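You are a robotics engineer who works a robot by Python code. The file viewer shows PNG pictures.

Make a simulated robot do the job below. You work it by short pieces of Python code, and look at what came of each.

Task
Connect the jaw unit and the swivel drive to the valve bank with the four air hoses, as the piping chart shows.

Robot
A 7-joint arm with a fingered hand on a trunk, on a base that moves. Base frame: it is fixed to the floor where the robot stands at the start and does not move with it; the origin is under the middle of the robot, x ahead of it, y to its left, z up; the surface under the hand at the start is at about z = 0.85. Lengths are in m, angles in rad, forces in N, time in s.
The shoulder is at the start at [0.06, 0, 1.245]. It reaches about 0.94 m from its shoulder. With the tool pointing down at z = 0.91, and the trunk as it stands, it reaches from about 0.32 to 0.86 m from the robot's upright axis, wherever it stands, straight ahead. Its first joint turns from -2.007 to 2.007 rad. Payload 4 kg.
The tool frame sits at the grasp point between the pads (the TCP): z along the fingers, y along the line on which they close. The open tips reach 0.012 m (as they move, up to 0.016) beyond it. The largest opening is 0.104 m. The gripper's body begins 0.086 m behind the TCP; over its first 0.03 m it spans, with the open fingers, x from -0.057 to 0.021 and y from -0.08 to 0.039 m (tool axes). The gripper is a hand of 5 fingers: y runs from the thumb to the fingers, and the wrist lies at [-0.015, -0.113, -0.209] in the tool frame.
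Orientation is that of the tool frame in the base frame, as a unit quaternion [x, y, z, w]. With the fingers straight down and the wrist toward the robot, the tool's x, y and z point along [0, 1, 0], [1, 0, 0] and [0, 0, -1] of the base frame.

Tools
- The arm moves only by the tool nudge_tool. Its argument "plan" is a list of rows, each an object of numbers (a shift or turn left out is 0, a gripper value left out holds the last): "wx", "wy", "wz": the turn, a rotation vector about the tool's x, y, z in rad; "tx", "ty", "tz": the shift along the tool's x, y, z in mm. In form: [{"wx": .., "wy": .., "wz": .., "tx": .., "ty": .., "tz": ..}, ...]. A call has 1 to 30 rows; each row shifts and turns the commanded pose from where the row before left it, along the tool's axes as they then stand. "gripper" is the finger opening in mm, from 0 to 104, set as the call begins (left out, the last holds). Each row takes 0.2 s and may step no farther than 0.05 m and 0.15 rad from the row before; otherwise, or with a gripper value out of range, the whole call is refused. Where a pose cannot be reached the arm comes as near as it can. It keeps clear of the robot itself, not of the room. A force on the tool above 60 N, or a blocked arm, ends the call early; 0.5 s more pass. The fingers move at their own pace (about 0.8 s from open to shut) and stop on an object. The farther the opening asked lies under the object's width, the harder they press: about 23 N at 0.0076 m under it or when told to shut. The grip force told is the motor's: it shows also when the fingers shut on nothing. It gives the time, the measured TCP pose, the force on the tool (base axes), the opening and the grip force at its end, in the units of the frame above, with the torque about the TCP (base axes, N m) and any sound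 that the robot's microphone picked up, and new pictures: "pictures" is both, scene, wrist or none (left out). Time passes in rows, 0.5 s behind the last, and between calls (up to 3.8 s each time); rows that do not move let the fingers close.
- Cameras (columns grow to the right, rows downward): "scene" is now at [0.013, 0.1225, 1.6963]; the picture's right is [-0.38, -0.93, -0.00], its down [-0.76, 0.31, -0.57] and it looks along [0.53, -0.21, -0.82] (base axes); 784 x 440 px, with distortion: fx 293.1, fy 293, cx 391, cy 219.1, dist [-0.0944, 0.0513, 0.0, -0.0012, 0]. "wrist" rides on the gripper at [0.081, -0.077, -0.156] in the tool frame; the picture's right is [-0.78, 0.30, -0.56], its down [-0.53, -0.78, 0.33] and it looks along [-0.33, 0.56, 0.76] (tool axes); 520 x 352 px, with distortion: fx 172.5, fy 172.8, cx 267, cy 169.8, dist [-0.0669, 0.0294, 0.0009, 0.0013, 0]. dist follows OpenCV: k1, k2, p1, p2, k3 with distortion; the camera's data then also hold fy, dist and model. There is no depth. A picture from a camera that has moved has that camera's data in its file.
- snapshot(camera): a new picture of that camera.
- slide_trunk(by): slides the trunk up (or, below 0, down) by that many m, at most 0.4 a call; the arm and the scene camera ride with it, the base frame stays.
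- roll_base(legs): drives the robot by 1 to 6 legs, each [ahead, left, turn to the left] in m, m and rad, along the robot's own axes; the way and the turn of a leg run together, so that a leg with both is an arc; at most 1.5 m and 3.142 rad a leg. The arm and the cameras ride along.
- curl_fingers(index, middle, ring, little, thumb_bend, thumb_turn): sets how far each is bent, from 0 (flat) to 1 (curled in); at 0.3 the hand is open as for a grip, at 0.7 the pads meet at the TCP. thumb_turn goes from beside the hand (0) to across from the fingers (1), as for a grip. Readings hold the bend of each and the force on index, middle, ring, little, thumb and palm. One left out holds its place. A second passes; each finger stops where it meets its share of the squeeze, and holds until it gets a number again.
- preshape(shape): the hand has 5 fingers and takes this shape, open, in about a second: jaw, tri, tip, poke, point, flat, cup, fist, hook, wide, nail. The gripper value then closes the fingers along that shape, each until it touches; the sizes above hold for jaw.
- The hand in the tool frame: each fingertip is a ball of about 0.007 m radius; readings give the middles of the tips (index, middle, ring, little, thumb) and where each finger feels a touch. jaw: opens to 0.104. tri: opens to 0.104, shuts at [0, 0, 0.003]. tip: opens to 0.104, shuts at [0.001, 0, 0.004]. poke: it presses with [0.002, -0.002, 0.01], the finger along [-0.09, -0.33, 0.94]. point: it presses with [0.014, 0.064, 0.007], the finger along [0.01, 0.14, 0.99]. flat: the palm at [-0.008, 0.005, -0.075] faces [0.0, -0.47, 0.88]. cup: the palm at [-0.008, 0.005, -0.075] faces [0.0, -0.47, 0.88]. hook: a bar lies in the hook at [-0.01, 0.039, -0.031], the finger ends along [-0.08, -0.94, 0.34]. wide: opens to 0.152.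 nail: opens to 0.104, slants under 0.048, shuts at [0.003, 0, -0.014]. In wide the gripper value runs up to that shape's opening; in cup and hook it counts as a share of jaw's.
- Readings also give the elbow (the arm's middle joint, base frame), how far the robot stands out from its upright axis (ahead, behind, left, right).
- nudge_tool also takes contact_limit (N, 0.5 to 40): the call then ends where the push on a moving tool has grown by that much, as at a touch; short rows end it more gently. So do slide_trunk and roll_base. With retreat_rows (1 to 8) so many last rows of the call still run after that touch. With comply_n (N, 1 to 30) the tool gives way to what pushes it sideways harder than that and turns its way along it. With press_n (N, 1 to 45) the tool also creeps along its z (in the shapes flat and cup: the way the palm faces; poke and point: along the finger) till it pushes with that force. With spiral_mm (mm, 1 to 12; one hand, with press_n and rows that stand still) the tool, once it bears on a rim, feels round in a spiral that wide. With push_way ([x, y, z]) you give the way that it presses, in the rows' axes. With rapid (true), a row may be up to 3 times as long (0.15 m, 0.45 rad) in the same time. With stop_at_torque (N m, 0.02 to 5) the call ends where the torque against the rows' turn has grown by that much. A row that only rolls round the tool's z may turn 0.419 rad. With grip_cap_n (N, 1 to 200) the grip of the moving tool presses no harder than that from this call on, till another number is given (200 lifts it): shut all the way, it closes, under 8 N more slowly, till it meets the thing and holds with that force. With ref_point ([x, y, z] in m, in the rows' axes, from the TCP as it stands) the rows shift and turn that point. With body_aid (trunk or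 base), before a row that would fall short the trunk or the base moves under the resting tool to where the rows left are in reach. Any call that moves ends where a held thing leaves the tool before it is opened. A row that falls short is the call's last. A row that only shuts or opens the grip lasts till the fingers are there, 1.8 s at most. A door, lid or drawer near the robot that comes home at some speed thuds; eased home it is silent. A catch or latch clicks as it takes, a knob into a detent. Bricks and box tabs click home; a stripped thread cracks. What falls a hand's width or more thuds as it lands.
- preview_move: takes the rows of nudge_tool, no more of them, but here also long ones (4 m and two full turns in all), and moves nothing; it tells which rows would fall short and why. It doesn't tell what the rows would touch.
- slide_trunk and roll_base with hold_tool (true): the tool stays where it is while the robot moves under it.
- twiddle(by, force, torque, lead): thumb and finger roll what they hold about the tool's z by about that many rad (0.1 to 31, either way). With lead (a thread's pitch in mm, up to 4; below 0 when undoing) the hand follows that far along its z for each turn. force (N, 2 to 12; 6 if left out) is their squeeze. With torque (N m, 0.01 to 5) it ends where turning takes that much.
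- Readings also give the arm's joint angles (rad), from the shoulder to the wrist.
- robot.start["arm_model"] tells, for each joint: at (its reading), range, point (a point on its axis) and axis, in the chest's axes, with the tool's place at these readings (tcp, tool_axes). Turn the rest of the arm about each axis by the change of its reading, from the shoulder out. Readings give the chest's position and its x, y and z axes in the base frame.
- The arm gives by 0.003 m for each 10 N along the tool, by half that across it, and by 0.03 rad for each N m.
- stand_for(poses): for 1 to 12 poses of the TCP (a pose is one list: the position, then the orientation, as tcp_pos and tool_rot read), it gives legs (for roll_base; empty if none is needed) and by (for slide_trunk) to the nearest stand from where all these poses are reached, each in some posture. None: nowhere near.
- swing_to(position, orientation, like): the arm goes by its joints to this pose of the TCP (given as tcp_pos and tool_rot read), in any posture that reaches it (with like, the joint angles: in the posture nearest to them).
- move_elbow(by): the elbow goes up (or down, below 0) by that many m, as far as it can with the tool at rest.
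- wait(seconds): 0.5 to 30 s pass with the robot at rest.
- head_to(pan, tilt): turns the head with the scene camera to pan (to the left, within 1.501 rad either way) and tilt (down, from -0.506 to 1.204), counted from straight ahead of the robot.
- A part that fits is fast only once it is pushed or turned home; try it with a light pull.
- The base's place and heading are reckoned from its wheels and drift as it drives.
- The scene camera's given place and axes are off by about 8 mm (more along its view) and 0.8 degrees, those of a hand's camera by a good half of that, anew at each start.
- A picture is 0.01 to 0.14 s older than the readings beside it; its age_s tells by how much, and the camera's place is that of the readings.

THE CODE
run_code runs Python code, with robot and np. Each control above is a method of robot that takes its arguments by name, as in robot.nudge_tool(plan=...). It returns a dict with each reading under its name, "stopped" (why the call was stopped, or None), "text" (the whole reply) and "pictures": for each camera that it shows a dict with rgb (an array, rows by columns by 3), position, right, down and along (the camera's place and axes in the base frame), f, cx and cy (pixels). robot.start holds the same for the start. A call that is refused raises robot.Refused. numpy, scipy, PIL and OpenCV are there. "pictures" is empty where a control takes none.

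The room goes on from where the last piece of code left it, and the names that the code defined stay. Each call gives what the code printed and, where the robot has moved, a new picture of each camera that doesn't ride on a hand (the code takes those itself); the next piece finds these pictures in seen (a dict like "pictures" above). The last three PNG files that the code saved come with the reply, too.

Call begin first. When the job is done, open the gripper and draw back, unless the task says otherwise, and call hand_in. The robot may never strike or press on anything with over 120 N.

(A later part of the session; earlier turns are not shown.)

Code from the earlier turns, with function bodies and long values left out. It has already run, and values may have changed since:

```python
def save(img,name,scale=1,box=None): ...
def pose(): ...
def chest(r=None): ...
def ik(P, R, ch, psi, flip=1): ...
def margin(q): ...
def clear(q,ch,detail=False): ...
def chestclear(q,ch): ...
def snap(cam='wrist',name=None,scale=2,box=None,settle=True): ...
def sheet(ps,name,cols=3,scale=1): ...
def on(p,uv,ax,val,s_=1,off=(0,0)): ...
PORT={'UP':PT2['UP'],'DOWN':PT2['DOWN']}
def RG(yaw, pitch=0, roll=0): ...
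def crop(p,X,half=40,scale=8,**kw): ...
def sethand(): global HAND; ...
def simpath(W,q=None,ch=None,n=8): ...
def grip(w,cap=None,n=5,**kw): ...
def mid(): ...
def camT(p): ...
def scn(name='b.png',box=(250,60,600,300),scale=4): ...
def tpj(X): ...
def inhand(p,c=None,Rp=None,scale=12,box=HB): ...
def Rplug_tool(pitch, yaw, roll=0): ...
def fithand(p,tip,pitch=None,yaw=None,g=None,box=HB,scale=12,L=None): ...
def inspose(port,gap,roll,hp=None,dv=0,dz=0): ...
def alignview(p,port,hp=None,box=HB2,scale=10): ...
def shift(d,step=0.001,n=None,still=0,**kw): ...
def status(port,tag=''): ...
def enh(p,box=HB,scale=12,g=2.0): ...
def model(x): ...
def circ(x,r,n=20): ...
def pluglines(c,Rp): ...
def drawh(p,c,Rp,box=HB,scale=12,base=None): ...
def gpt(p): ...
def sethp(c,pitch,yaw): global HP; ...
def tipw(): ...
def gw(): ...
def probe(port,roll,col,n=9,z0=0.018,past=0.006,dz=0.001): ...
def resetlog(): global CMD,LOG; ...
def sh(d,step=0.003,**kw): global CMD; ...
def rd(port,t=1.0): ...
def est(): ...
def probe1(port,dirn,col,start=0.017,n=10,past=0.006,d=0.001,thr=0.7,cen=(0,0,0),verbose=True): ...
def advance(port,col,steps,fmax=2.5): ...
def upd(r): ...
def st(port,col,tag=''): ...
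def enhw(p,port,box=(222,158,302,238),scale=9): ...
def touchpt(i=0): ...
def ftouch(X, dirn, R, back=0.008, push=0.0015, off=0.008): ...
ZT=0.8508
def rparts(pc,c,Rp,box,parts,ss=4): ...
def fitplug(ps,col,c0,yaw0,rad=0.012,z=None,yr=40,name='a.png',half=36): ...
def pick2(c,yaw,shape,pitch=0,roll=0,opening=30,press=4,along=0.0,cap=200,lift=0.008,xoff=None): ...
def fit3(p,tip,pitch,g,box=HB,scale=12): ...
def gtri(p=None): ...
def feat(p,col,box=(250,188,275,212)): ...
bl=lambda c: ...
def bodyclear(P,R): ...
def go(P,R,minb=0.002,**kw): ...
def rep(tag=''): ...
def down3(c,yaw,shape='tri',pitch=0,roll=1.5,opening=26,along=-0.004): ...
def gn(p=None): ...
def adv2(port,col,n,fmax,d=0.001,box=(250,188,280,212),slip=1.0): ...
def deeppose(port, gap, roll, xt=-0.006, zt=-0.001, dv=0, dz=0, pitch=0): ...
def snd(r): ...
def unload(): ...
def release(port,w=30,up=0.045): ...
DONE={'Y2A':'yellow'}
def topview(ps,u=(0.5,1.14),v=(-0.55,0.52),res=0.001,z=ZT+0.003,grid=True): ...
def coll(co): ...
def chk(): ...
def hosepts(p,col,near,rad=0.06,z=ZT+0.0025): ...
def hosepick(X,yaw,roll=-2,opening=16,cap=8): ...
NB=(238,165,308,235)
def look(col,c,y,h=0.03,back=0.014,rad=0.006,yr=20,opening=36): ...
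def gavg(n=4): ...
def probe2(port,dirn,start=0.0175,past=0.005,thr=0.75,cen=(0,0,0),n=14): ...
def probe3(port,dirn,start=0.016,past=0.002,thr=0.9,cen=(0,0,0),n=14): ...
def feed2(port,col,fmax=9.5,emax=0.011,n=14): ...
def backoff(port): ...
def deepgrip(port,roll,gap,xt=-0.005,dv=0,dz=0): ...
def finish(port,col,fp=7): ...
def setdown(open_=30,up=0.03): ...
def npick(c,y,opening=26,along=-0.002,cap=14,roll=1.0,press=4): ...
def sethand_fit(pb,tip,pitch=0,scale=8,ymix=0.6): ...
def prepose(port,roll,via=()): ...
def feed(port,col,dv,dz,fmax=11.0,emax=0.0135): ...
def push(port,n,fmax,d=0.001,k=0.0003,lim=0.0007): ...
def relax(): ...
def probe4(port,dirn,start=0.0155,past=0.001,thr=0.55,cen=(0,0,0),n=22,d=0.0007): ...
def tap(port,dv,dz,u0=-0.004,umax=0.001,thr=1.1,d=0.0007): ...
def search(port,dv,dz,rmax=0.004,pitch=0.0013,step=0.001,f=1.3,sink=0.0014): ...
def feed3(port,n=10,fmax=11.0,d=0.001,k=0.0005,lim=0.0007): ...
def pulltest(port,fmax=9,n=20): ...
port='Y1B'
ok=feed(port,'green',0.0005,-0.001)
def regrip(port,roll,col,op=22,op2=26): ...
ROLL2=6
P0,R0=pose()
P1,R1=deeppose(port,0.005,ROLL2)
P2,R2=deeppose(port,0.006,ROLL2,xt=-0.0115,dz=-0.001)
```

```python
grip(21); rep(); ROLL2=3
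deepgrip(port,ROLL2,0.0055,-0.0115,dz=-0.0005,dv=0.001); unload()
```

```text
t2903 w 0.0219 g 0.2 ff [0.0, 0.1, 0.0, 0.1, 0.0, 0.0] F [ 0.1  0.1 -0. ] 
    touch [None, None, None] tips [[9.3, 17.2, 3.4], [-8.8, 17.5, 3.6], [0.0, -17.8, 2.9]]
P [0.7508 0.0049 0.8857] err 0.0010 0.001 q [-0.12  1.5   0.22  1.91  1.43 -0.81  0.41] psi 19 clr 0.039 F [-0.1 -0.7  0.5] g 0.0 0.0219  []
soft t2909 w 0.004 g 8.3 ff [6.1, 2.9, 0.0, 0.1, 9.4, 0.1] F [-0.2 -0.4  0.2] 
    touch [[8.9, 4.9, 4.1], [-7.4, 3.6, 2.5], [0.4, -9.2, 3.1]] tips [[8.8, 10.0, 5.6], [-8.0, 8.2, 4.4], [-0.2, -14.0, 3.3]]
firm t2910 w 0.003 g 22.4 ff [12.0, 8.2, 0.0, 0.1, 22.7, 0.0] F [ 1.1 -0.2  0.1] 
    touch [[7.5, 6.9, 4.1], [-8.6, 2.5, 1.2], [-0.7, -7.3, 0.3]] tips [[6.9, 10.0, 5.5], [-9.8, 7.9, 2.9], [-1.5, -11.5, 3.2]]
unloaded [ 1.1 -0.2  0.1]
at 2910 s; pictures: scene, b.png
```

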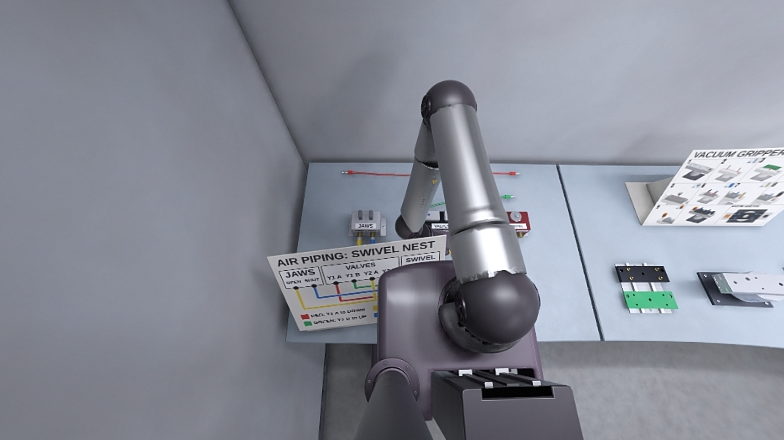

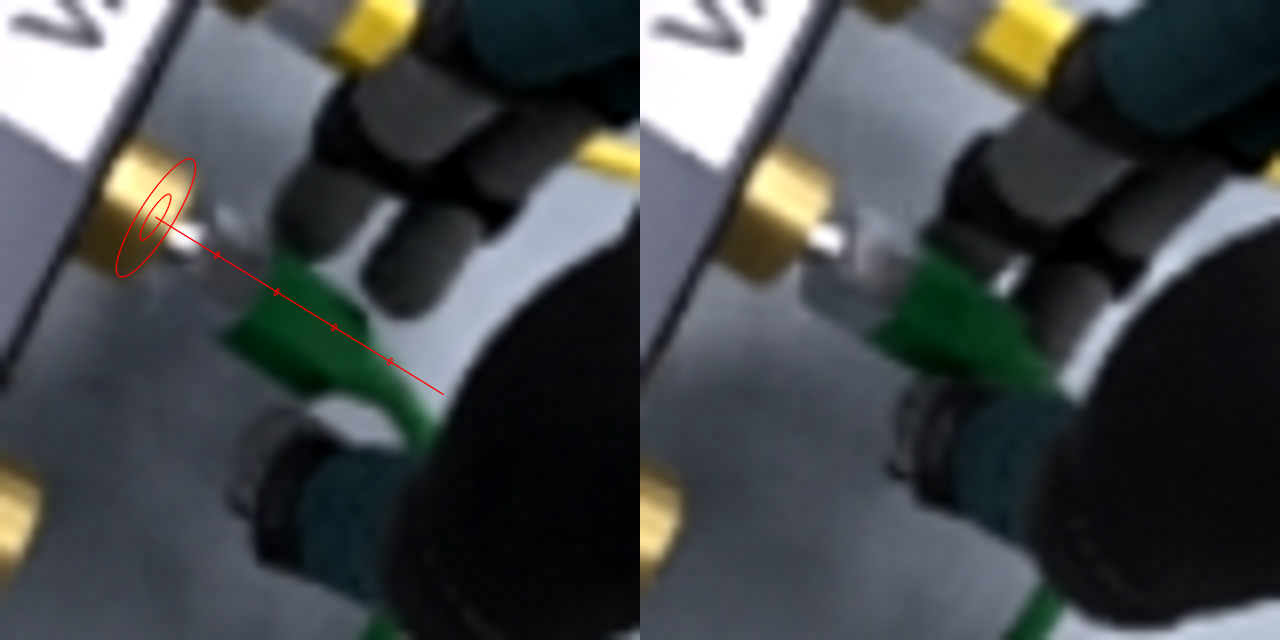

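```python
ok=push(port,26,28); print(ok); rep()
```

```text
[-31.4  -0.5  -1.5] F [-2.3  0.4 -0.2] 0.003 [12.2, 8.6] 22.5 x [ 6.9 -9.8 -1.5]  
[-30.5  -1.3  -2.2] F [-6.1  0.5  0.2] 0.003 [12.3, 9.3] 22.4 x [ 6.9 -9.8 -2.2]  
[-30.   -1.5  -2.7] F [-8.8 -0.1 -0.1] 0.003 [12.2, 9.8] 22.1 x [ 6.9 -9.8 -2.2]  
[-28.4  -1.6  -1.1] F [-11.3  -0.6  -0.2] 0.003 [12.3, 10.1] 21.7 x [ 6.9 -9.8 -3.3]  
[-28.3  -1.4  -0.8] F [-11.9  -1.1   0. ] 0.003 [12.7, 10.1] 21.6 x [ 6.9 -9.8 -3.3]  
[-27.9  -1.9  -0.6] F [-13.4  -1.1   0.1] 0.0032 [12.4, 10.3] 21.6 x [ 6.9 -9.9 -3.3]  
[-27.1  -2.2  -1.1] F [-14.3  -0.6   0.1] 0.003 [12.1, 10.4] 21.8 x [ 6.  -9.9 -3.3]  
[-26.8  -2.2  -1.6] F [-15.4  -0.8  -0.1] 0.003 [12.0, 10.4] 21.7 x [ 6.  -9.9 -4. ]  
[-27.3  -1.4  -1. ] F [-16.5  -0.7  -0.2] 0.003 [12.5, 10.7] 21.3 x [ 6.  -9.9 -4. ]  
[-26.9  -1.7  -1. ] F [-18.4  -0.9  -0.1] 0.003 [12.1, 11.0] 21.5 x [ 6.  -9.9 -4. ]  
[-26.3  -1.7  -1.9] F [-18.7   0.2   0.1] 0.003 [11.9, 11.1] 21.7 x [ 6.  -9.9 -4. ]  
[-25.8  -1.9  -2. ] F [-19.9   0.1  -0. ] 0.003 [11.9, 11.6] 21.6 x [ 6.  -9.9 -4.4]  
[-26.4  -2.   -1.5] F [-20.2  -0.1  -0.1] 0.003 [11.8, 11.9] 21.5 x [ 6.  -9.9 -4.4]  
[-25.9  -2.   -1.8] F [-21.9   0.1   0.1] 0.003 [11.6, 12.8] 21.2 x [ 6.  -9.9 -4.4]  
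[-24.6  -2.7  -3.3] F [-23.   -0.1   0.3] 0.003 [11.8, 13.8] 21.3 x [ 6.  -9.9 -5.3]  
[-24.5  -2.5  -3.5] F [-24.1  -1.    0.2] 0.003 [12.1, 14.1] 21.0 x [ 6.  -9.9 -5.3]  
[-23.4  -1.7  -2.2] F [-24.9   0.3   0.1] 0.003 [11.8, 14.7] 21.2 x [ 6.  -9.9 -5.3]  
[-23.2  -2.6  -2.1] F [-24.8   0.5  -0.2] 0.003 [12.2, 15.1] 21.5 x [ 6.  -9.9 -5.3]  
   >> {'heard': 'snap'}
[-19.9  -1.2  -3.4] F [-22.9   0.2  -0.1] 0.003 [11.9, 17.5] 20.5 x [ 6.  -9.9 -4.9] {'heard': 'snap'} 
True
 t2927 w 0.003 g 23.6 ff [11.9, 17.5, 0.1, 0.1, 20.5, 0.0] F [-22.9   0.2  -0.1] 
    touch [[5.9, 6.1, 3.9], [-7.5, 6.4, 2.5], [-5.5, -7.1, -1.1]] tips [[6.0, 10.0, 4.4], [-9.9, 8.3, 3.9], [-4.9, -10.3, 1.8]]
at 2927 s; pictures: scene, a.png
```

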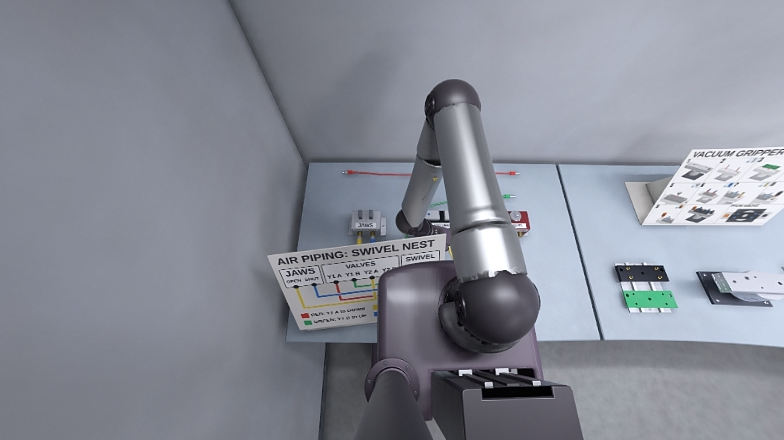

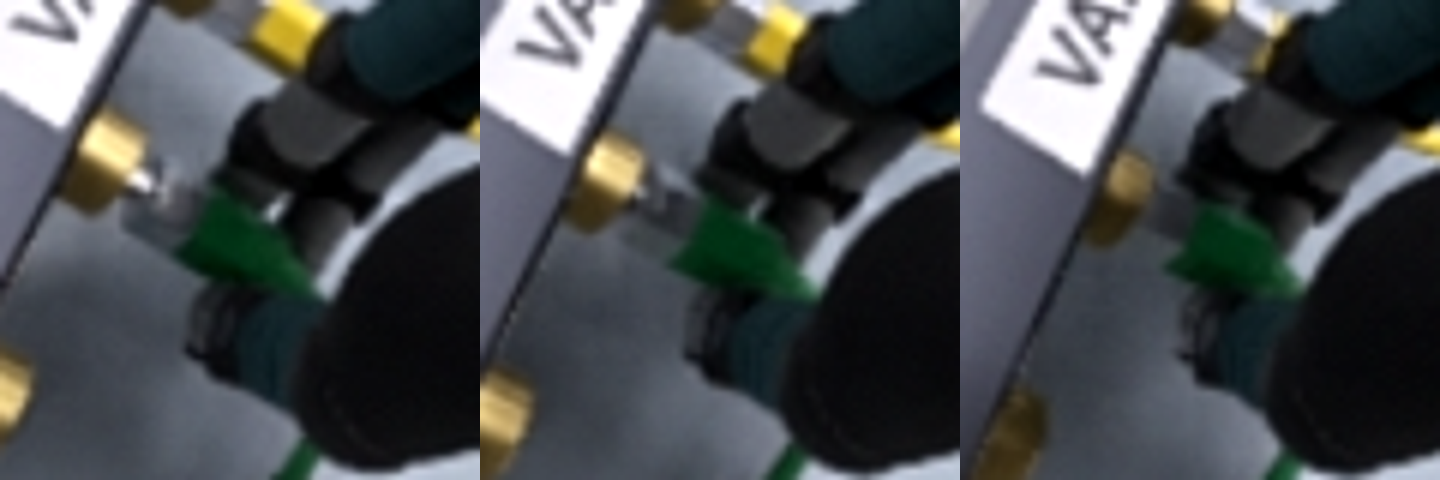

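```python
def finish(port,col,fp=6,op=22):
    o2=pulltest(port,fp,14); unload(); grip(op); P0,R0=pose(); go(P0+R0@[0,0,-0.035]+[-0.008,0,0],R0,step=0.006); p=snap('wrist','w.png',2)
    X=PORT[port]+[-0.015,0,0]; sheet([crop(q_,X,32,9)[0] for q_ in (o2[-1],p)],'a.png',2); DONE[port]=col; return p
p=finish(port,'green'); print(DONE)
```

```text
[-20.2  -0.8  -3.2] F [-17.8   0.3  -0. ] 0.0025 
[-20.4  -0.8  -3.3] F [-14.3   1.9  -0.1] 0.0024 
[-21.   -1.6  -2.1] F [-9.1  1.3  0. ] 0.0024 
[-21.5  -1.3  -1.8] F [-5.7  0.9 -0.1] 0.0024 
[-21.5  -1.3  -2. ] F [-3.6  1.5  0.2] 0.0024 
[-22.   -1.3  -2.4] F [-1.7  2.4  0.4] 0.0026 
[-23.7   0.1  -3.8] F [1.3 1.3 0. ] 0.0026 
[-24.2   0.3  -3.8] F [4.7 1.4 0.1] 0.0026 
[-24.6   0.7  -2.2] F [ 6.8  0.8 -0.3] 0.0026 
unloaded [ 0.8 -0.  -0.3]
P [0.7472 0.0028 0.9201] err 0.0017 0.000 q [-0.11  1.4   0.24  2.    1.46 -0.82  0.4 ] psi 19 clr 0.031 F [-0.5 -0.4 -0.4] g 0.0 0.0228  []
{'Y2A': 'yellow', 'OPEN': 'yellow', 'Y2B': 'blue', 'SHUT': 'blue', 'Y1B': 'green'}
at 2944 s; pictures: scene, w.png, a.png
```

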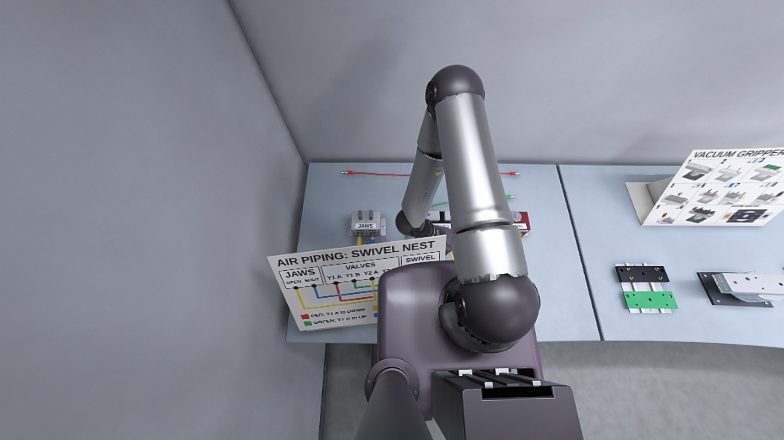

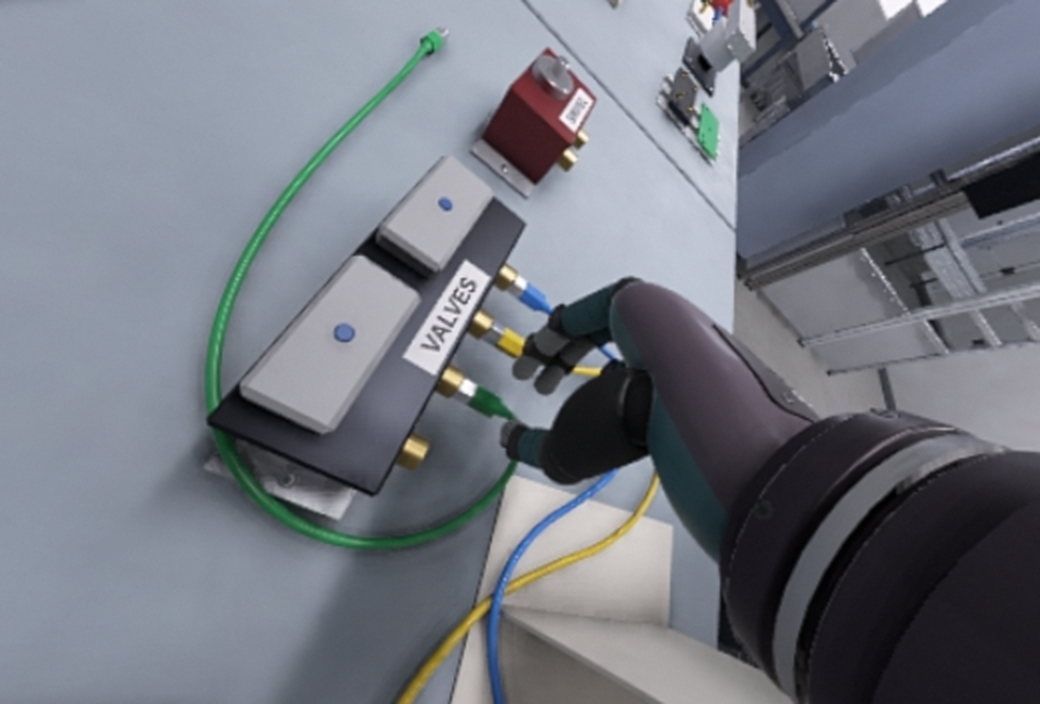

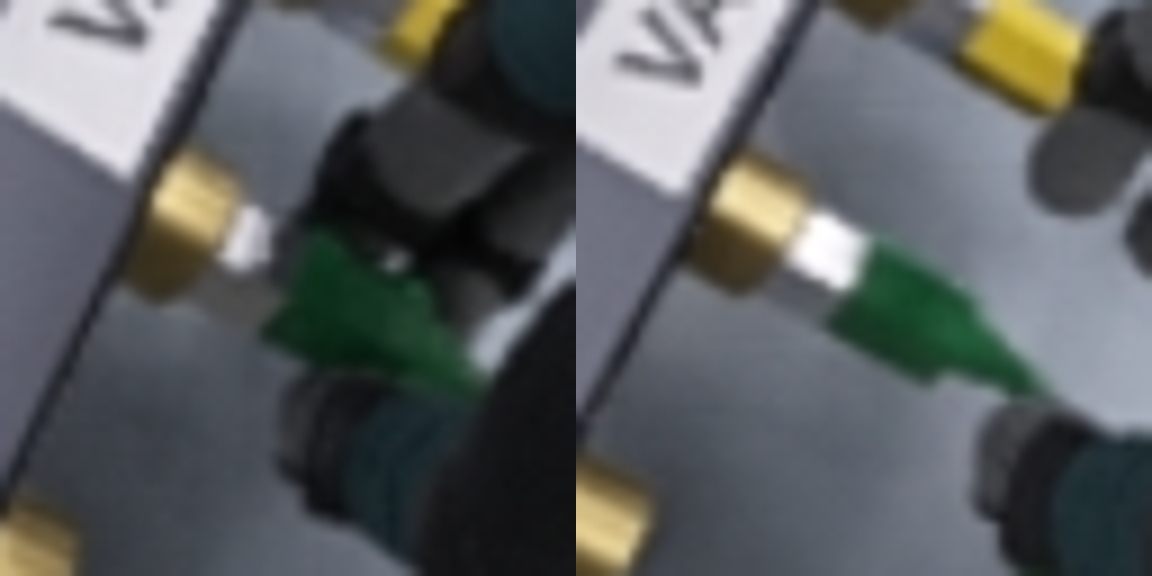

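```python
c,y=fitplug([p],'green',on(p,(216,21),2,ZT+0.007),-85,rad=0.015,yr=30,name='a.png',half=20)
P0,R0=pose()
W=[(np.array([0.765,-0.005,0.98]),R0),(np.array([0.85,-0.14,1.0]),RG(30)),(np.array([0.94,-0.25,0.99]),RG(75)),(np.array([0.955,-0.28,0.90]),RG(95)),(np.array([0.955,-0.28,0.843]),RG(95)),
(np.array([0.95,-0.1,0.93]),RG(90)),(np.array([0.94,0.08,0.96]),RG(45)),(np.array([0.86,0.13,0.955]),RG(5,0,10)),(np.array([0.77,0.11,0.95]),RG(0,0,8)),(np.array([0.76,0.0,0.95]),RG(0,0,8)),(np.array([0.73,-0.17,0.94]),RG(20,0,0)),(np.array([0.72,-0.27,0.90]),RG(90,0,0)),(np.array([0.72,-0.27,0.843]),RG(90,0,0))]
q=simpath(W)
```

```text
green fit [ 0.9498 -0.3038  0.8578] yaw -116.2 cost -44
[ 0.765 -0.005  0.98 ] clear 0.025 chest 0.110 margin 0.55 |q6|min 0.82 [-0.05  1.21  0.26  2.1   1.55 -0.83  0.26] psi 18 (23, 24)
[ 0.85 -0.14  1.  ] clear 0.028 chest 0.117 margin 0.54 |q6|min 0.67 [ 0.16  1.12 -0.02  2.08  0.81 -0.67  0.09] psi -1 (23, 24)
[ 0.94 -0.25  0.99] clear 0.088 chest 0.142 margin 0.60 |q6|min 0.37 [ 0.73  1.19  0.13  1.7  -0.42 -0.37 -0.01] psi 8 (1, 37)
[ 0.955 -0.28   0.9  ] clear 0.135 chest 0.049 margin 0.75 |q6|min 0.06 [ 1.21  1.66  0.7   1.31 -1.31  0.06 -0.1 ] psi 49 (2, 37)
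[ 0.955 -0.28   0.843] clear 0.135 chest 0.013 margin 0.71 |q6|min 0.07 [ 1.24  1.87  0.82  1.15 -1.33  0.13 -0.28] psi 61 (3, 37)
[ 0.95 -0.1   0.93] clear 0.135 chest 0.038 margin 0.92 |q6|min 0.16 [ 0.46  1.34  0.14  1.73 -0.28 -0.54 -0.18] psi 10 (21, 37)
[0.94 0.08 0.96] clear 0.106 chest 0.137 margin 0.82 |q6|min 0.59 [-0.23  1.27  0.17  1.73  1.31 -0.74 -0.32] psi 11 (21, 37)
[0.86  0.13  0.955] clear 0.129 chest 0.149 margin 0.93 |q6|min 0.76 [-0.19  1.29  0.39  1.7   1.85 -0.87 -0.11] psi 24 (23, 24)
[0.77 0.11 0.95] clear 0.044 chest 0.123 margin 0.73 |q6|min 0.81 [-0.27  1.29  0.34  1.92  1.77 -0.81  0.23] psi 23 (30, 24)
[0.76 0.   0.95] clear 0.024 chest 0.111 margin 0.58 |q6|min 0.64 [-0.13  1.26  0.14  2.08  1.46 -0.64  0.37] psi 10 (23, 9)
[ 0.73 -0.17  0.94] clear -0.005 chest 0.056 margin 0.48 |q6|min 0.63 [ 0.13  1.41 -0.17  2.17  0.55 -0.84  0.65] psi -16 (23, 9)
[ 0.72 -0.27  0.9 ] clear 0.062 chest 0.030 margin 0.48 |q6|min 0.92 [ 0.39  1.75 -0.72  1.82 -0.69 -1.38  0.48] psi -64 (5, 9)
[ 0.72  -0.27   0.843] clear 0.124 chest 0.053 margin 0.63 |q6|min 1.32 [ 0.42  1.87 -0.67  1.67 -0.62 -1.32  0.47] psi -64 (6, 9)
at 2944 s; pictures: a.png
```

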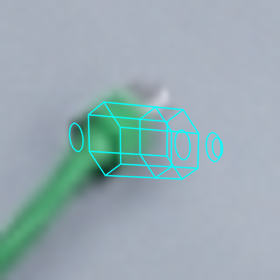

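```python
ch=chest()
for P,R,nm in [((0.955,-0.29,0.843),RG(90),'B90'),((0.955,-0.29,0.843),RG(-85),'A-85'),((0.955,-0.29,0.843),RG(0),'0'),((0.94,-0.1,0.843),RG(90),'hose90'),((1.065,-0.335,0.843),RG(90),'redB'),((1.065,0.32,0.843),RG(90),'redA')]:
    print(nm)
    for ps in range(-50,51,20):
        q=ik(np.array(P),R,ch,np.radians(ps),-1)
        print('   ',ps,None if q is None else (q.round(2),'m%.2f'%margin(q),'c%.3f'%clear(q,ch),'chest%.3f'%chestclear(q,ch)))
```

```text
B90
    -50 (array([ 0.28,  1.8 , -0.68,  1.16, -0.8 , -0.84,  0.97]), 'm0.91', 'c0.123', 'chest0.072')
    -30 (array([ 0.45,  1.7 , -0.41,  1.16, -0.96, -0.69,  0.8 ]), 'm1.01', 'c0.134', 'chest0.074')
    -10 (array([ 0.63,  1.65, -0.14,  1.16, -1.12, -0.53,  0.63]), 'm1.06', 'c0.134', 'chest0.066')
    10 (array([ 0.82,  1.65,  0.14,  1.16, -1.26, -0.35,  0.46]), 'm1.06', 'c0.134', 'chest0.048')
    30 (array([ 1.  ,  1.7 ,  0.41,  1.16, -1.37, -0.17,  0.27]), 'm0.95', 'c0.134', 'chest0.032')
    50 (array([ 1.17,  1.8 ,  0.68,  1.16,  1.07, -0.03, -2.46]), 'm0.55', 'c0.134', 'chest0.021')
A-85
    -50 None
    -30 None
    -10 None
    10 None
    30 None
    50 None
0
    -50 (array([-0.03,  1.81, -0.69,  1.08, -3.03, -0.32, -1.49]), 'm-0.17', 'c0.067', 'chest0.079')
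    -30 (array([ 0.12,  1.71, -0.42,  1.08,  2.48, -0.37, -0.98]), 'm0.39', 'c0.067', 'chest0.090')
    -10 (array([ 0.3 ,  1.67, -0.14,  1.08,  1.95, -0.52, -0.74]), 'm0.91', 'c0.067', 'chest0.090')
    10 (array([ 0.48,  1.67,  0.14,  1.08,  1.6 , -0.69, -0.67]), 'm1.04', 'c0.067', 'chest0.077')
    30 (array([ 0.65,  1.71,  0.42,  1.08,  1.32, -0.87, -0.7 ]), 'm0.99', 'c0.067', 'chest0.052')
    50 (array([ 0.8 ,  1.81,  0.69,  1.08,  1.07, -1.04, -0.78]), 'm0.90', 'c0.067', 'chest0.019')
hose90
    -50 (array([-0.23,  1.76, -0.59,  1.54, -0.35, -0.85,  0.86]), 'm0.95', 'c0.101', 'chest0.080')
    -30 (array([-0.01,  1.65, -0.36,  1.54, -0.38, -0.76,  0.55]), 'm1.06', 'c0.124', 'chest0.101')
    -10 (array([ 0.22,  1.59, -0.12,  1.54, -0.37, -0.67,  0.2 ]), 'm1.11', 'c0.144', 'chest0.105')
    10 (array([ 0.46,  1.59,  0.12,  1.54, -0.3 , -0.59, -0.19]), 'm1.11', 'c0.149', 'chest0.090')
    30 (array([ 0.7 ,  1.65,  0.36,  1.54, -0.17, -0.53, -0.64]), 'm1.06', 'c0.149', 'chest0.058')
    50 (array([ 0.92,  1.76,  0.59,  1.54,  0.  , -0.51, -1.13]), 'm0.95', 'c0.149', 'chest0.021')
redB
    -50 (array([ 0.46,  1.95, -0.78,  0.48, -1.24, -0.64,  1.58]), 'm0.44', 'c0.024', 'chest0.039')
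    -30 (array([ 0.53,  1.91, -0.47,  0.48, -1.55, -0.56,  1.56]), 'm0.44', 'c0.024', 'chest0.037')
    -10 (array([ 0.62,  1.88, -0.16,  0.48, -1.92, -0.48,  1.58]), 'm0.44', 'c0.024', 'chest0.031')
    10 (array([ 0.7 ,  1.88,  0.16,  0.48, -2.35, -0.41,  1.69]), 'm0.44', 'c0.024', 'chest0.020')
    30 (array([ 0.78,  1.91,  0.47,  0.48, -2.86, -0.37,  1.87]), 'm0.00', 'c0.024', 'chest0.005')
    50 (array([ 0.86,  1.95,  0.78,  0.48,  2.87, -0.37,  2.1 ]), 'm-0.01', 'c0.024', 'chest-0.010')
redA
    -50 (array([-0.86,  1.89, -0.75,  0.72, -2.65, -0.21, -2.37]), 'm0.21', 'c0.024', 'chest-0.003')
    -30 (array([-0.75,  1.82, -0.45,  0.72,  2.7 , -0.2 , -1.76]), 'm0.16', 'c0.024', 'chest0.022')
    -10 (array([-0.63,  1.79, -0.15,  0.72,  2.03, -0.29, -1.4 ]), 'm0.68', 'c0.024', 'chest0.042')
    10 (array([-0.51,  1.79,  0.15,  0.72,  1.62, -0.41, -1.31]), 'm0.68', 'c0.024', 'chest0.056')
    30 (array([-0.39,  1.82,  0.45,  0.72,  1.31, -0.53, -1.34]), 'm0.68', 'c0.024', 'chest0.062')
    50 (array([-0.29,  1.89,  0.75,  0.72,  1.06, -0.64, -1.42]), 'm0.68', 'c0.024', 'chest0.060')
at 2944 s; pictures: none, as the robot has not moved
```

```python
W=[(np.array([0.775,-0.005,0.98]),R0),(np.array([0.85,-0.14,1.0]),RG(30)),(np.array([0.85,-0.19,1.0]),RG(90)),(np.array([0.95,-0.28,0.97]),RG(90)),(np.array([0.95,-0.29,0.843]),RG(90)),
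(np.array([0.95,-0.1,0.93]),RG(90)),(np.array([0.94,0.08,0.96]),RG(45)),(np.array([0.86,0.13,0.955]),RG(5,0,10)),(np.array([0.77,0.11,0.95]),RG(0,0,15)),(np.array([0.77,0.0,0.96]),RG(0,0,15)),(np.array([0.76,-0.2,0.96]),RG(0,0,10)),(np.array([0.70,-0.33,0.93]),RG(30,0,0)),(np.array([0.64,-0.45,0.90]),RG(60,0,0)),(np.array([0.71,-0.28,0.89]),RG(80,0,0)),(np.array([0.71,-0.28,0.843]),RG(80,0,0))]
q=simpath(W)
```

```text
[ 0.775 -0.005  0.98 ] clear 0.031 chest 0.113 margin 0.58 |q6|min 0.82 [-0.05  1.2   0.27  2.07  1.58 -0.83  0.22] psi 18 (23, 24)
[ 0.85 -0.14  1.  ] clear 0.036 chest 0.126 margin 0.55 |q6|min 0.67 [ 0.17  1.12 -0.01  2.08  0.81 -0.67  0.08] psi -1 (23, 24)
[ 0.85 -0.19  1.  ] clear 0.075 chest 0.098 margin 0.54 |q6|min 0.64 [ 0.69  1.12 -0.02  2.   -0.72 -0.64  0.05] psi -1 (24, 37)
[ 0.95 -0.28  0.97] clear 0.139 chest 0.118 margin 0.71 |q6|min 0.31 [ 0.85  1.29  0.17  1.51 -1.23 -0.31  0.45] psi 11 (1, 37)
[ 0.95  -0.29   0.843] clear 0.139 chest 0.048 margin 1.06 |q6|min 0.33 [ 0.83  1.64  0.14  1.17 -1.24 -0.35  0.44] psi 10 (3, 37)
[ 0.95 -0.1   0.93] clear 0.139 chest 0.058 margin 0.92 |q6|min 0.36 [ 0.38  1.33  0.05  1.73 -0.34 -0.56 -0.03] psi 3 (20, 37)
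[0.94 0.08 0.96] clear 0.105 chest 0.142 margin 0.82 |q6|min 0.58 [-0.39  1.25 -0.01  1.73  1.39 -0.59 -0.26] psi -0 (21, 37)
[0.86  0.13  0.955] clear 0.129 chest 0.148 margin 0.86 |q6|min 0.61 [-0.31  1.25  0.24  1.7   2.   -0.75 -0.18] psi 15 (23, 24)
[0.77 0.11 0.95] clear 0.042 chest 0.120 margin 0.67 |q6|min 0.49 [-0.4   1.21  0.14  1.98  1.83 -0.49  0.22] psi 9 (23, 24)
[0.77 0.   0.96] clear 0.026 chest 0.118 margin 0.54 |q6|min 0.28 [-0.3   1.19 -0.1   2.11  1.39 -0.28  0.48] psi -7 (23, 24)
[ 0.76 -0.2   0.96] clear 0.021 chest 0.108 margin 0.53 |q6|min 0.29 [ 0.22  1.22 -0.23  2.06  0.74 -0.36  0.57] psi -15 (23, 24)
[ 0.7  -0.33  0.93] clear 0.121 chest 0.058 margin 0.59 |q6|min 0.44 [ 0.69  1.4  -0.31  1.97 -0.09 -0.84  0.49] psi -25 (23, 9)
[ 0.64 -0.45  0.9 ] clear 0.215 chest 0.064 margin 0.72 |q6|min 0.85 [ 1.05  1.55 -0.5   1.52 -0.94 -0.94  0.6 ] psi -36 (2, 9)
[ 0.71 -0.28  0.89] clear 0.173 chest 0.064 margin 0.82 |q6|min 0.96 [ 0.78  1.54 -0.38  1.83 -0.78 -1.06  0.2 ] psi -32 (24, 9)
[ 0.71  -0.28   0.843] clear 0.173 chest 0.045 margin 0.84 |q6|min 1.05 [ 0.79  1.67 -0.35  1.7  -0.74 -1.05  0.18] psi -33 (24, 9)
at 2944 s; pictures: none, as the robot has not moved
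```

```python
go(*W[0],step=0.012); upd(robot.preshape(shape='nail')); grip(36,cap=200); sethand()
go(*W[1],step=0.02); go(*W[2],step=0.02); go(np.array([0.95,-0.32,0.96]),RG(90),step=0.02)
p=snap('wrist','w.png',2)
c,y=fitplug([p],'green',np.array([0.952,-0.295]),-90,rad=0.018,yr=30,name='a.png')
```

```text
P [ 0.7753 -0.0047  0.9796] err 0.0006 0.004 q [-0.05  1.2   0.27  2.07  1.58 -0.83  0.22] psi 18 clr 0.037 F [-0.4  0.3  0.1] g 0.1 0.0228  []
P [ 0.8494 -0.1399  1.0021] err 0.0022 0.004 q [ 0.16  1.11 -0.02  2.09  0.82 -0.67  0.09] psi -1 clr 0.071 F [-0.   0.6  0.4] g 0.0 0.0353  []
P [ 0.8495 -0.1899  0.999 ] err 0.0011 0.006 q [ 0.67  1.12 -0.03  2.01 -0.7  -0.65  0.04] psi -2 clr 0.131 F [ 0.2 -0.3  0.6] g 0.0 0.0353  []
P [ 0.9518 -0.3216  0.9606] err 0.0024 0.004 q [ 0.88  1.33  0.15  1.4  -1.48 -0.34  0.69] psi 9 clr 0.137 F [0.5 0.3 0.3] g 0.0 0.0353  []
green fit [ 0.9568 -0.299   0.8578] yaw -88.3 cost -135
at 2959 s; pictures: scene, w.png, a.png
```

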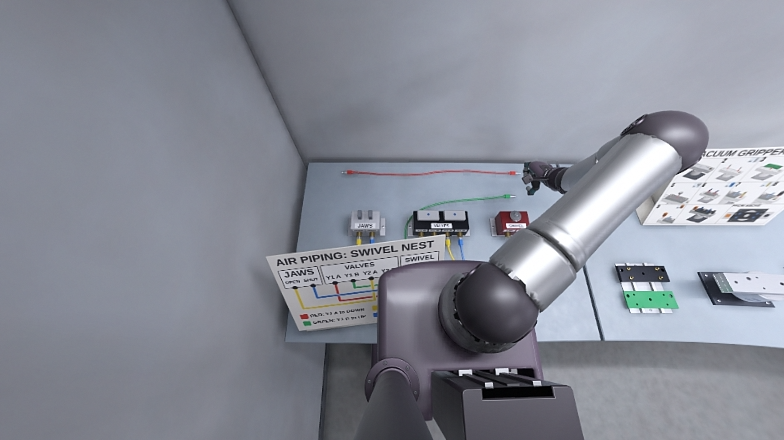

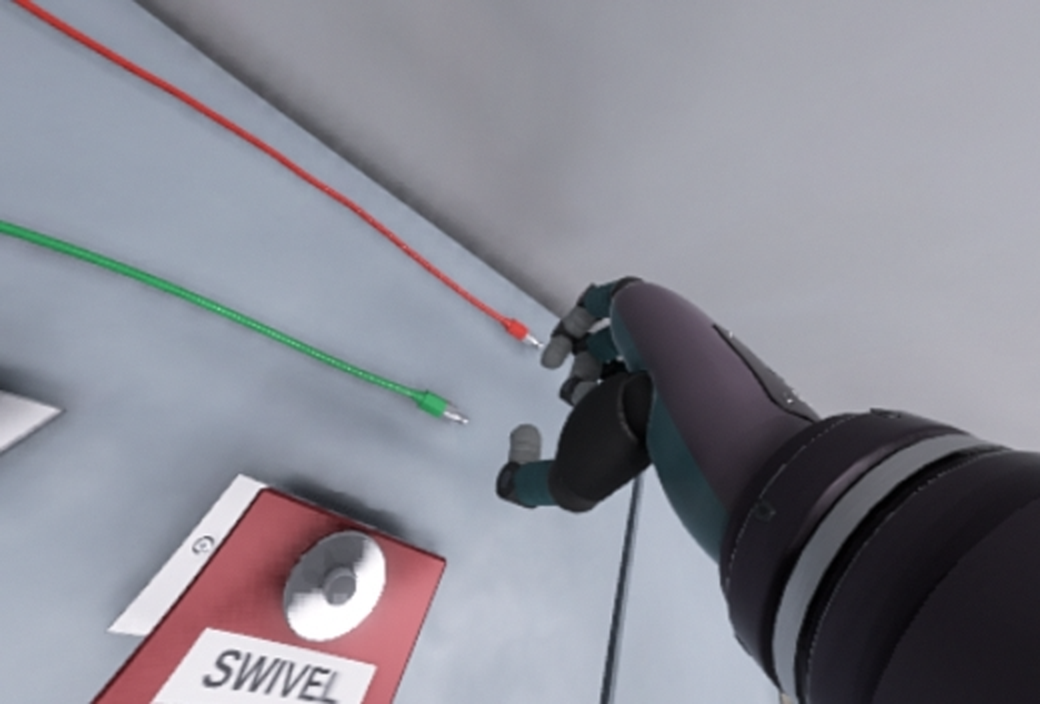

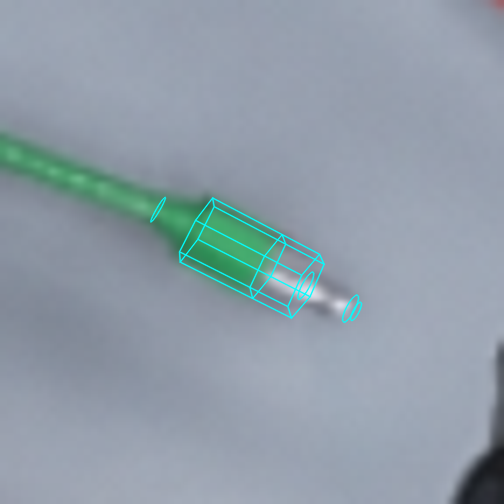

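```python
def lookB(col,c,y,h=0.03,back=0.02,rad=0.006,yr=20,opening=36):
    R=RG(y+180,0,0); grip(opening); m=mid(); go(c-R@m+[0,0,h]+R@[-back,-0.002,0],R,step=0.012); p=snap()
    c,y=fitplug([p],col,c,y,rad=rad,yr=yr,name='c.png'); return p,c,y
p,c,y=lookB('green',c,y)
R=RG(y+180,0,0.5); print(bodyclear(c-R@mid(),R))
```

```text
P [ 0.9571 -0.3168  0.8717] err 0.0041 0.003 q [ 0.85  1.58  0.13  1.17 -1.48 -0.37  0.66] psi 9 clr 0.130 F [-0.6  0.9 -0.6] g 0.0 0.0353  []
green fit [ 0.9536 -0.3015  0.8578] yaw -94.5 cost -253
0.019443575618546684
at 2964 s; pictures: scene, c.png
```

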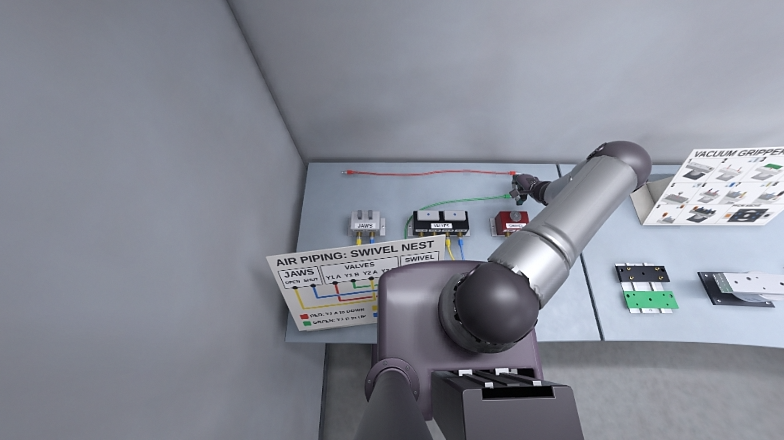

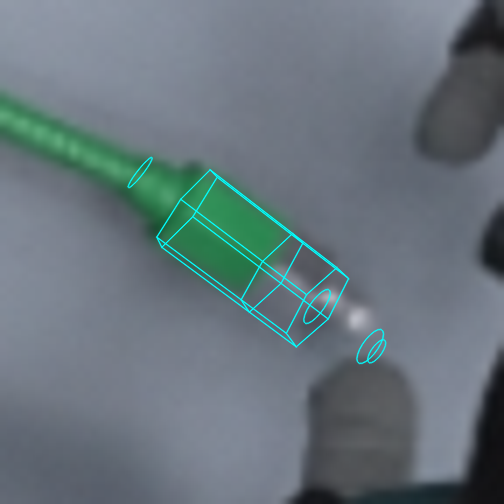

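```python
c=np.array([0.9548,-0.3005,0.8578]); pa,pb=npick(c,91,opening=26,along=0.0005,roll=0.5,press=3.5)
```

```text
P [ 0.9552 -0.3023  0.8641] err 0.0006 0.005 q [ 0.86  1.57  0.17  1.21 -1.4  -0.33  0.55] psi 12 clr 0.134 F [ 0.3 -0.6  0.4] g 0.0 0.0259  []
down t2974 w 0.0264 g 0.1 ff [3.3, 0.0, 0.0, 0.1, 0.0, 0.1] F [-0.3  0.6  3.1] 
    touch [[5.3, 16.9, -6.8], None, None] tips [[2.0, 20.8, -14.2], [-8.9, -4.6, -47.0], [2.2, -20.8, -14.7]]
shut t2976 w 0.0116 g 4.7 ff [7.1, 0.1, 0.0, 0.0, 5.0, 0.0] F [ 0.4 -0.2  3.4] 
    touch [[3.9, 10.5, -12.3], None, [3.0, -8.9, -13.0]] tips [[4.1, 11.9, -14.1], [-9.3, -2.6, -57.1], [2.7, -13.7, -14.9]]
firm 23.2 [18.1, 0.0, 0.0, 0.0, 18.0, 0.0] [[0.0038, 0.0059, -0.0145], None, None, None, [0.0028, -0.0082, -0.0134]] [0.0054, 0.01, -0.0139] [0.0019, -0.0126, -0.0166]
firm t2979 w 0.0085 g 14.4 ff [13.3, 0.0, 0.0, 0.0, 13.5, 0.0] F [ 0.1 -0.4 -0.1] 
    touch [[7.3, 5.6, -15.0], None, [3.9, -8.1, -14.0]] tips [[7.9, 10.5, -14.4], [-9.0, -3.1, -58.6], [2.2, -13.8, -14.5]]
at 2979 s; pictures: scene, a.png
```

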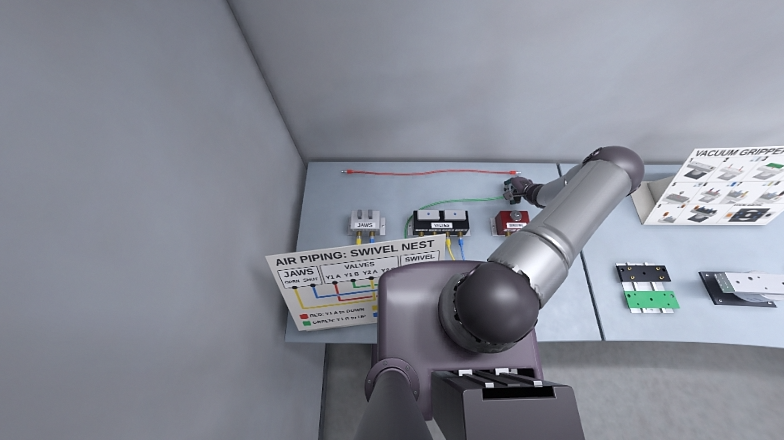

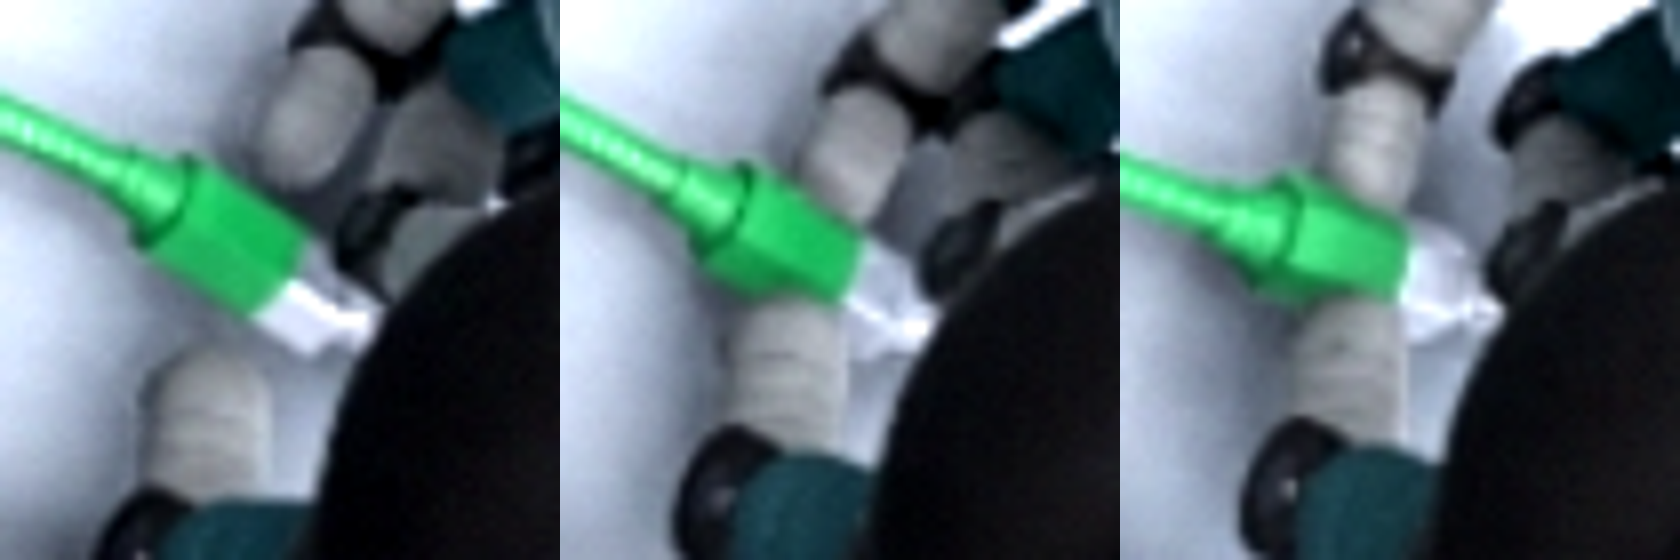

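```python
grip(0,cap=7,n=5); rep('7'); p1=snap(); grip(0,cap=11,n=5); rep('11'); p2=snap()
sheet([enh(q_,NB,8) for q_ in (p1,p2)],'a.png',2)
```

```text
7 t2980 w 0.0091 g 7.3 ff [6.1, 0.0, 0.1, 0.0, 6.2, 0.0] F [ 0.1 -0.6 -0.4] 
    touch [[4.2, 6.1, -15.7], None, [4.0, -8.2, -14.2]] tips [[2.8, 11.3, -14.2], [-9.0, -3.1, -58.6], [5.0, -14.1, -14.8]]
11 t2982 w 0.0092 g 11.0 ff [9.6, 0.1, 0.0, 0.0, 9.4, 0.0] F [-0.  -0.1 -0. ] 
    touch [[5.1, 5.4, -15.2], None, [4.7, -7.7, -13.9]] tips [[5.0, 10.4, -13.7], [-9.0, -3.1, -58.6], [3.2, -13.2, -15.2]]
at 2982 s; pictures: scene, a.png
```

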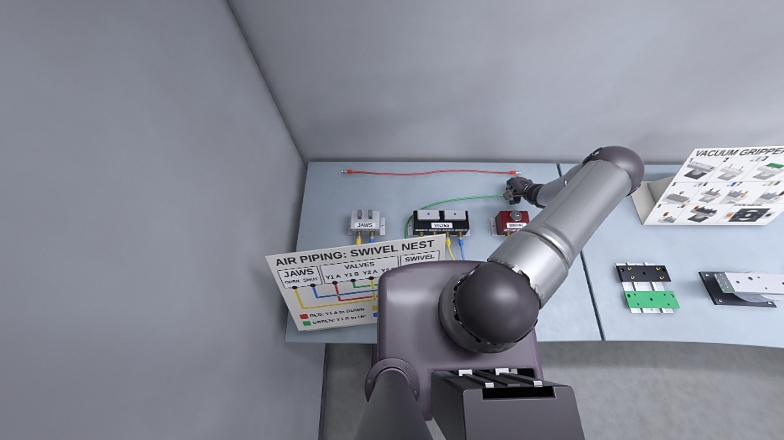

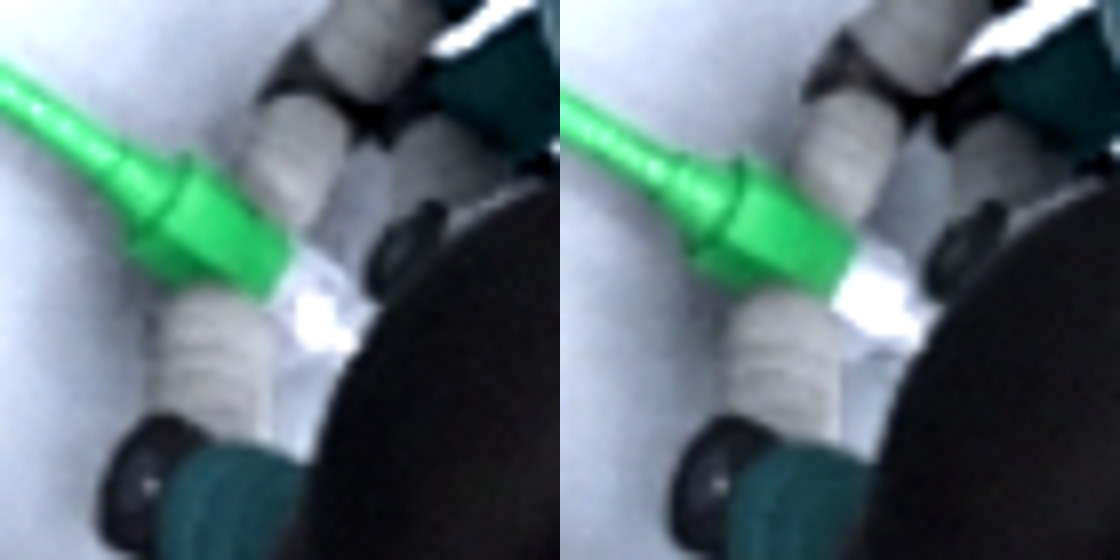

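```python
sethand()
W=[(np.array([0.96,-0.27,0.92]),RG(88)),(np.array([0.97,-0.1,0.94]),RG(75)),(np.array([0.97,0.06,0.95]),RG(45))]
q=simpath(W)
for P,R in W: 
    r=go(P,R,step=0.01,astep=0.05)
    if r['stopped']: break
p=snap('wrist','w.png',2); rep(); s=scn()
```

```text
[ 0.96 -0.27  0.92] clear 0.133 chest 0.057 margin 1.10 |q6|min 0.30 [ 0.79  1.4   0.15  1.43 -1.02 -0.33  0.3 ] psi 10 (2, 31)
[ 0.97 -0.1   0.94] clear 0.123 chest 0.107 margin 0.92 |q6|min 0.37 [ 0.17  1.29 -0.07  1.74 -0.01 -0.53  0.11] psi -5 (20, 37)
[0.97 0.06 0.95] clear 0.124 chest 0.119 margin 0.89 |q6|min 0.26 [-0.64  1.34 -0.39  1.65  1.68 -0.26 -0.33] psi -25 (19, 37)
P [ 0.961  -0.2682  0.9204] err 0.0021 0.006 q [ 0.77  1.4   0.13  1.44 -0.98 -0.34  0.29] psi 9 clr 0.133 F [ 0.2  0.3 -0.5] g 11.1 0.0092  []
P [ 0.9703 -0.1021  0.9401] err 0.0021 0.006 q [ 0.17  1.29 -0.08  1.74 -0.03 -0.52  0.13] psi -5 clr 0.125 F [-0.1  0.3 -0.5] g 10.6 0.009  []
P [0.9699 0.0604 0.9503] err 0.0005 0.008 q [-0.61  1.33 -0.35  1.65  1.62 -0.29 -0.3 ] psi -23 clr 0.129 F [-0.2 -0.2 -0.2] g 10.3 0.009  []
 t2994 w 0.009 g 10.5 ff [9.5, 0.0, 0.0, 0.0, 9.4, 0.1] F [-0.2 -0.   0. ] 
    touch [[4.1, 6.2, -15.4], None, [3.5, -7.6, -13.3]] tips [[5.0, 10.4, -13.7], [-9.0, -3.1, -58.6], [2.8, -13.0, -15.5]]
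at 2994 s; pictures: scene, w.png, b.png
```

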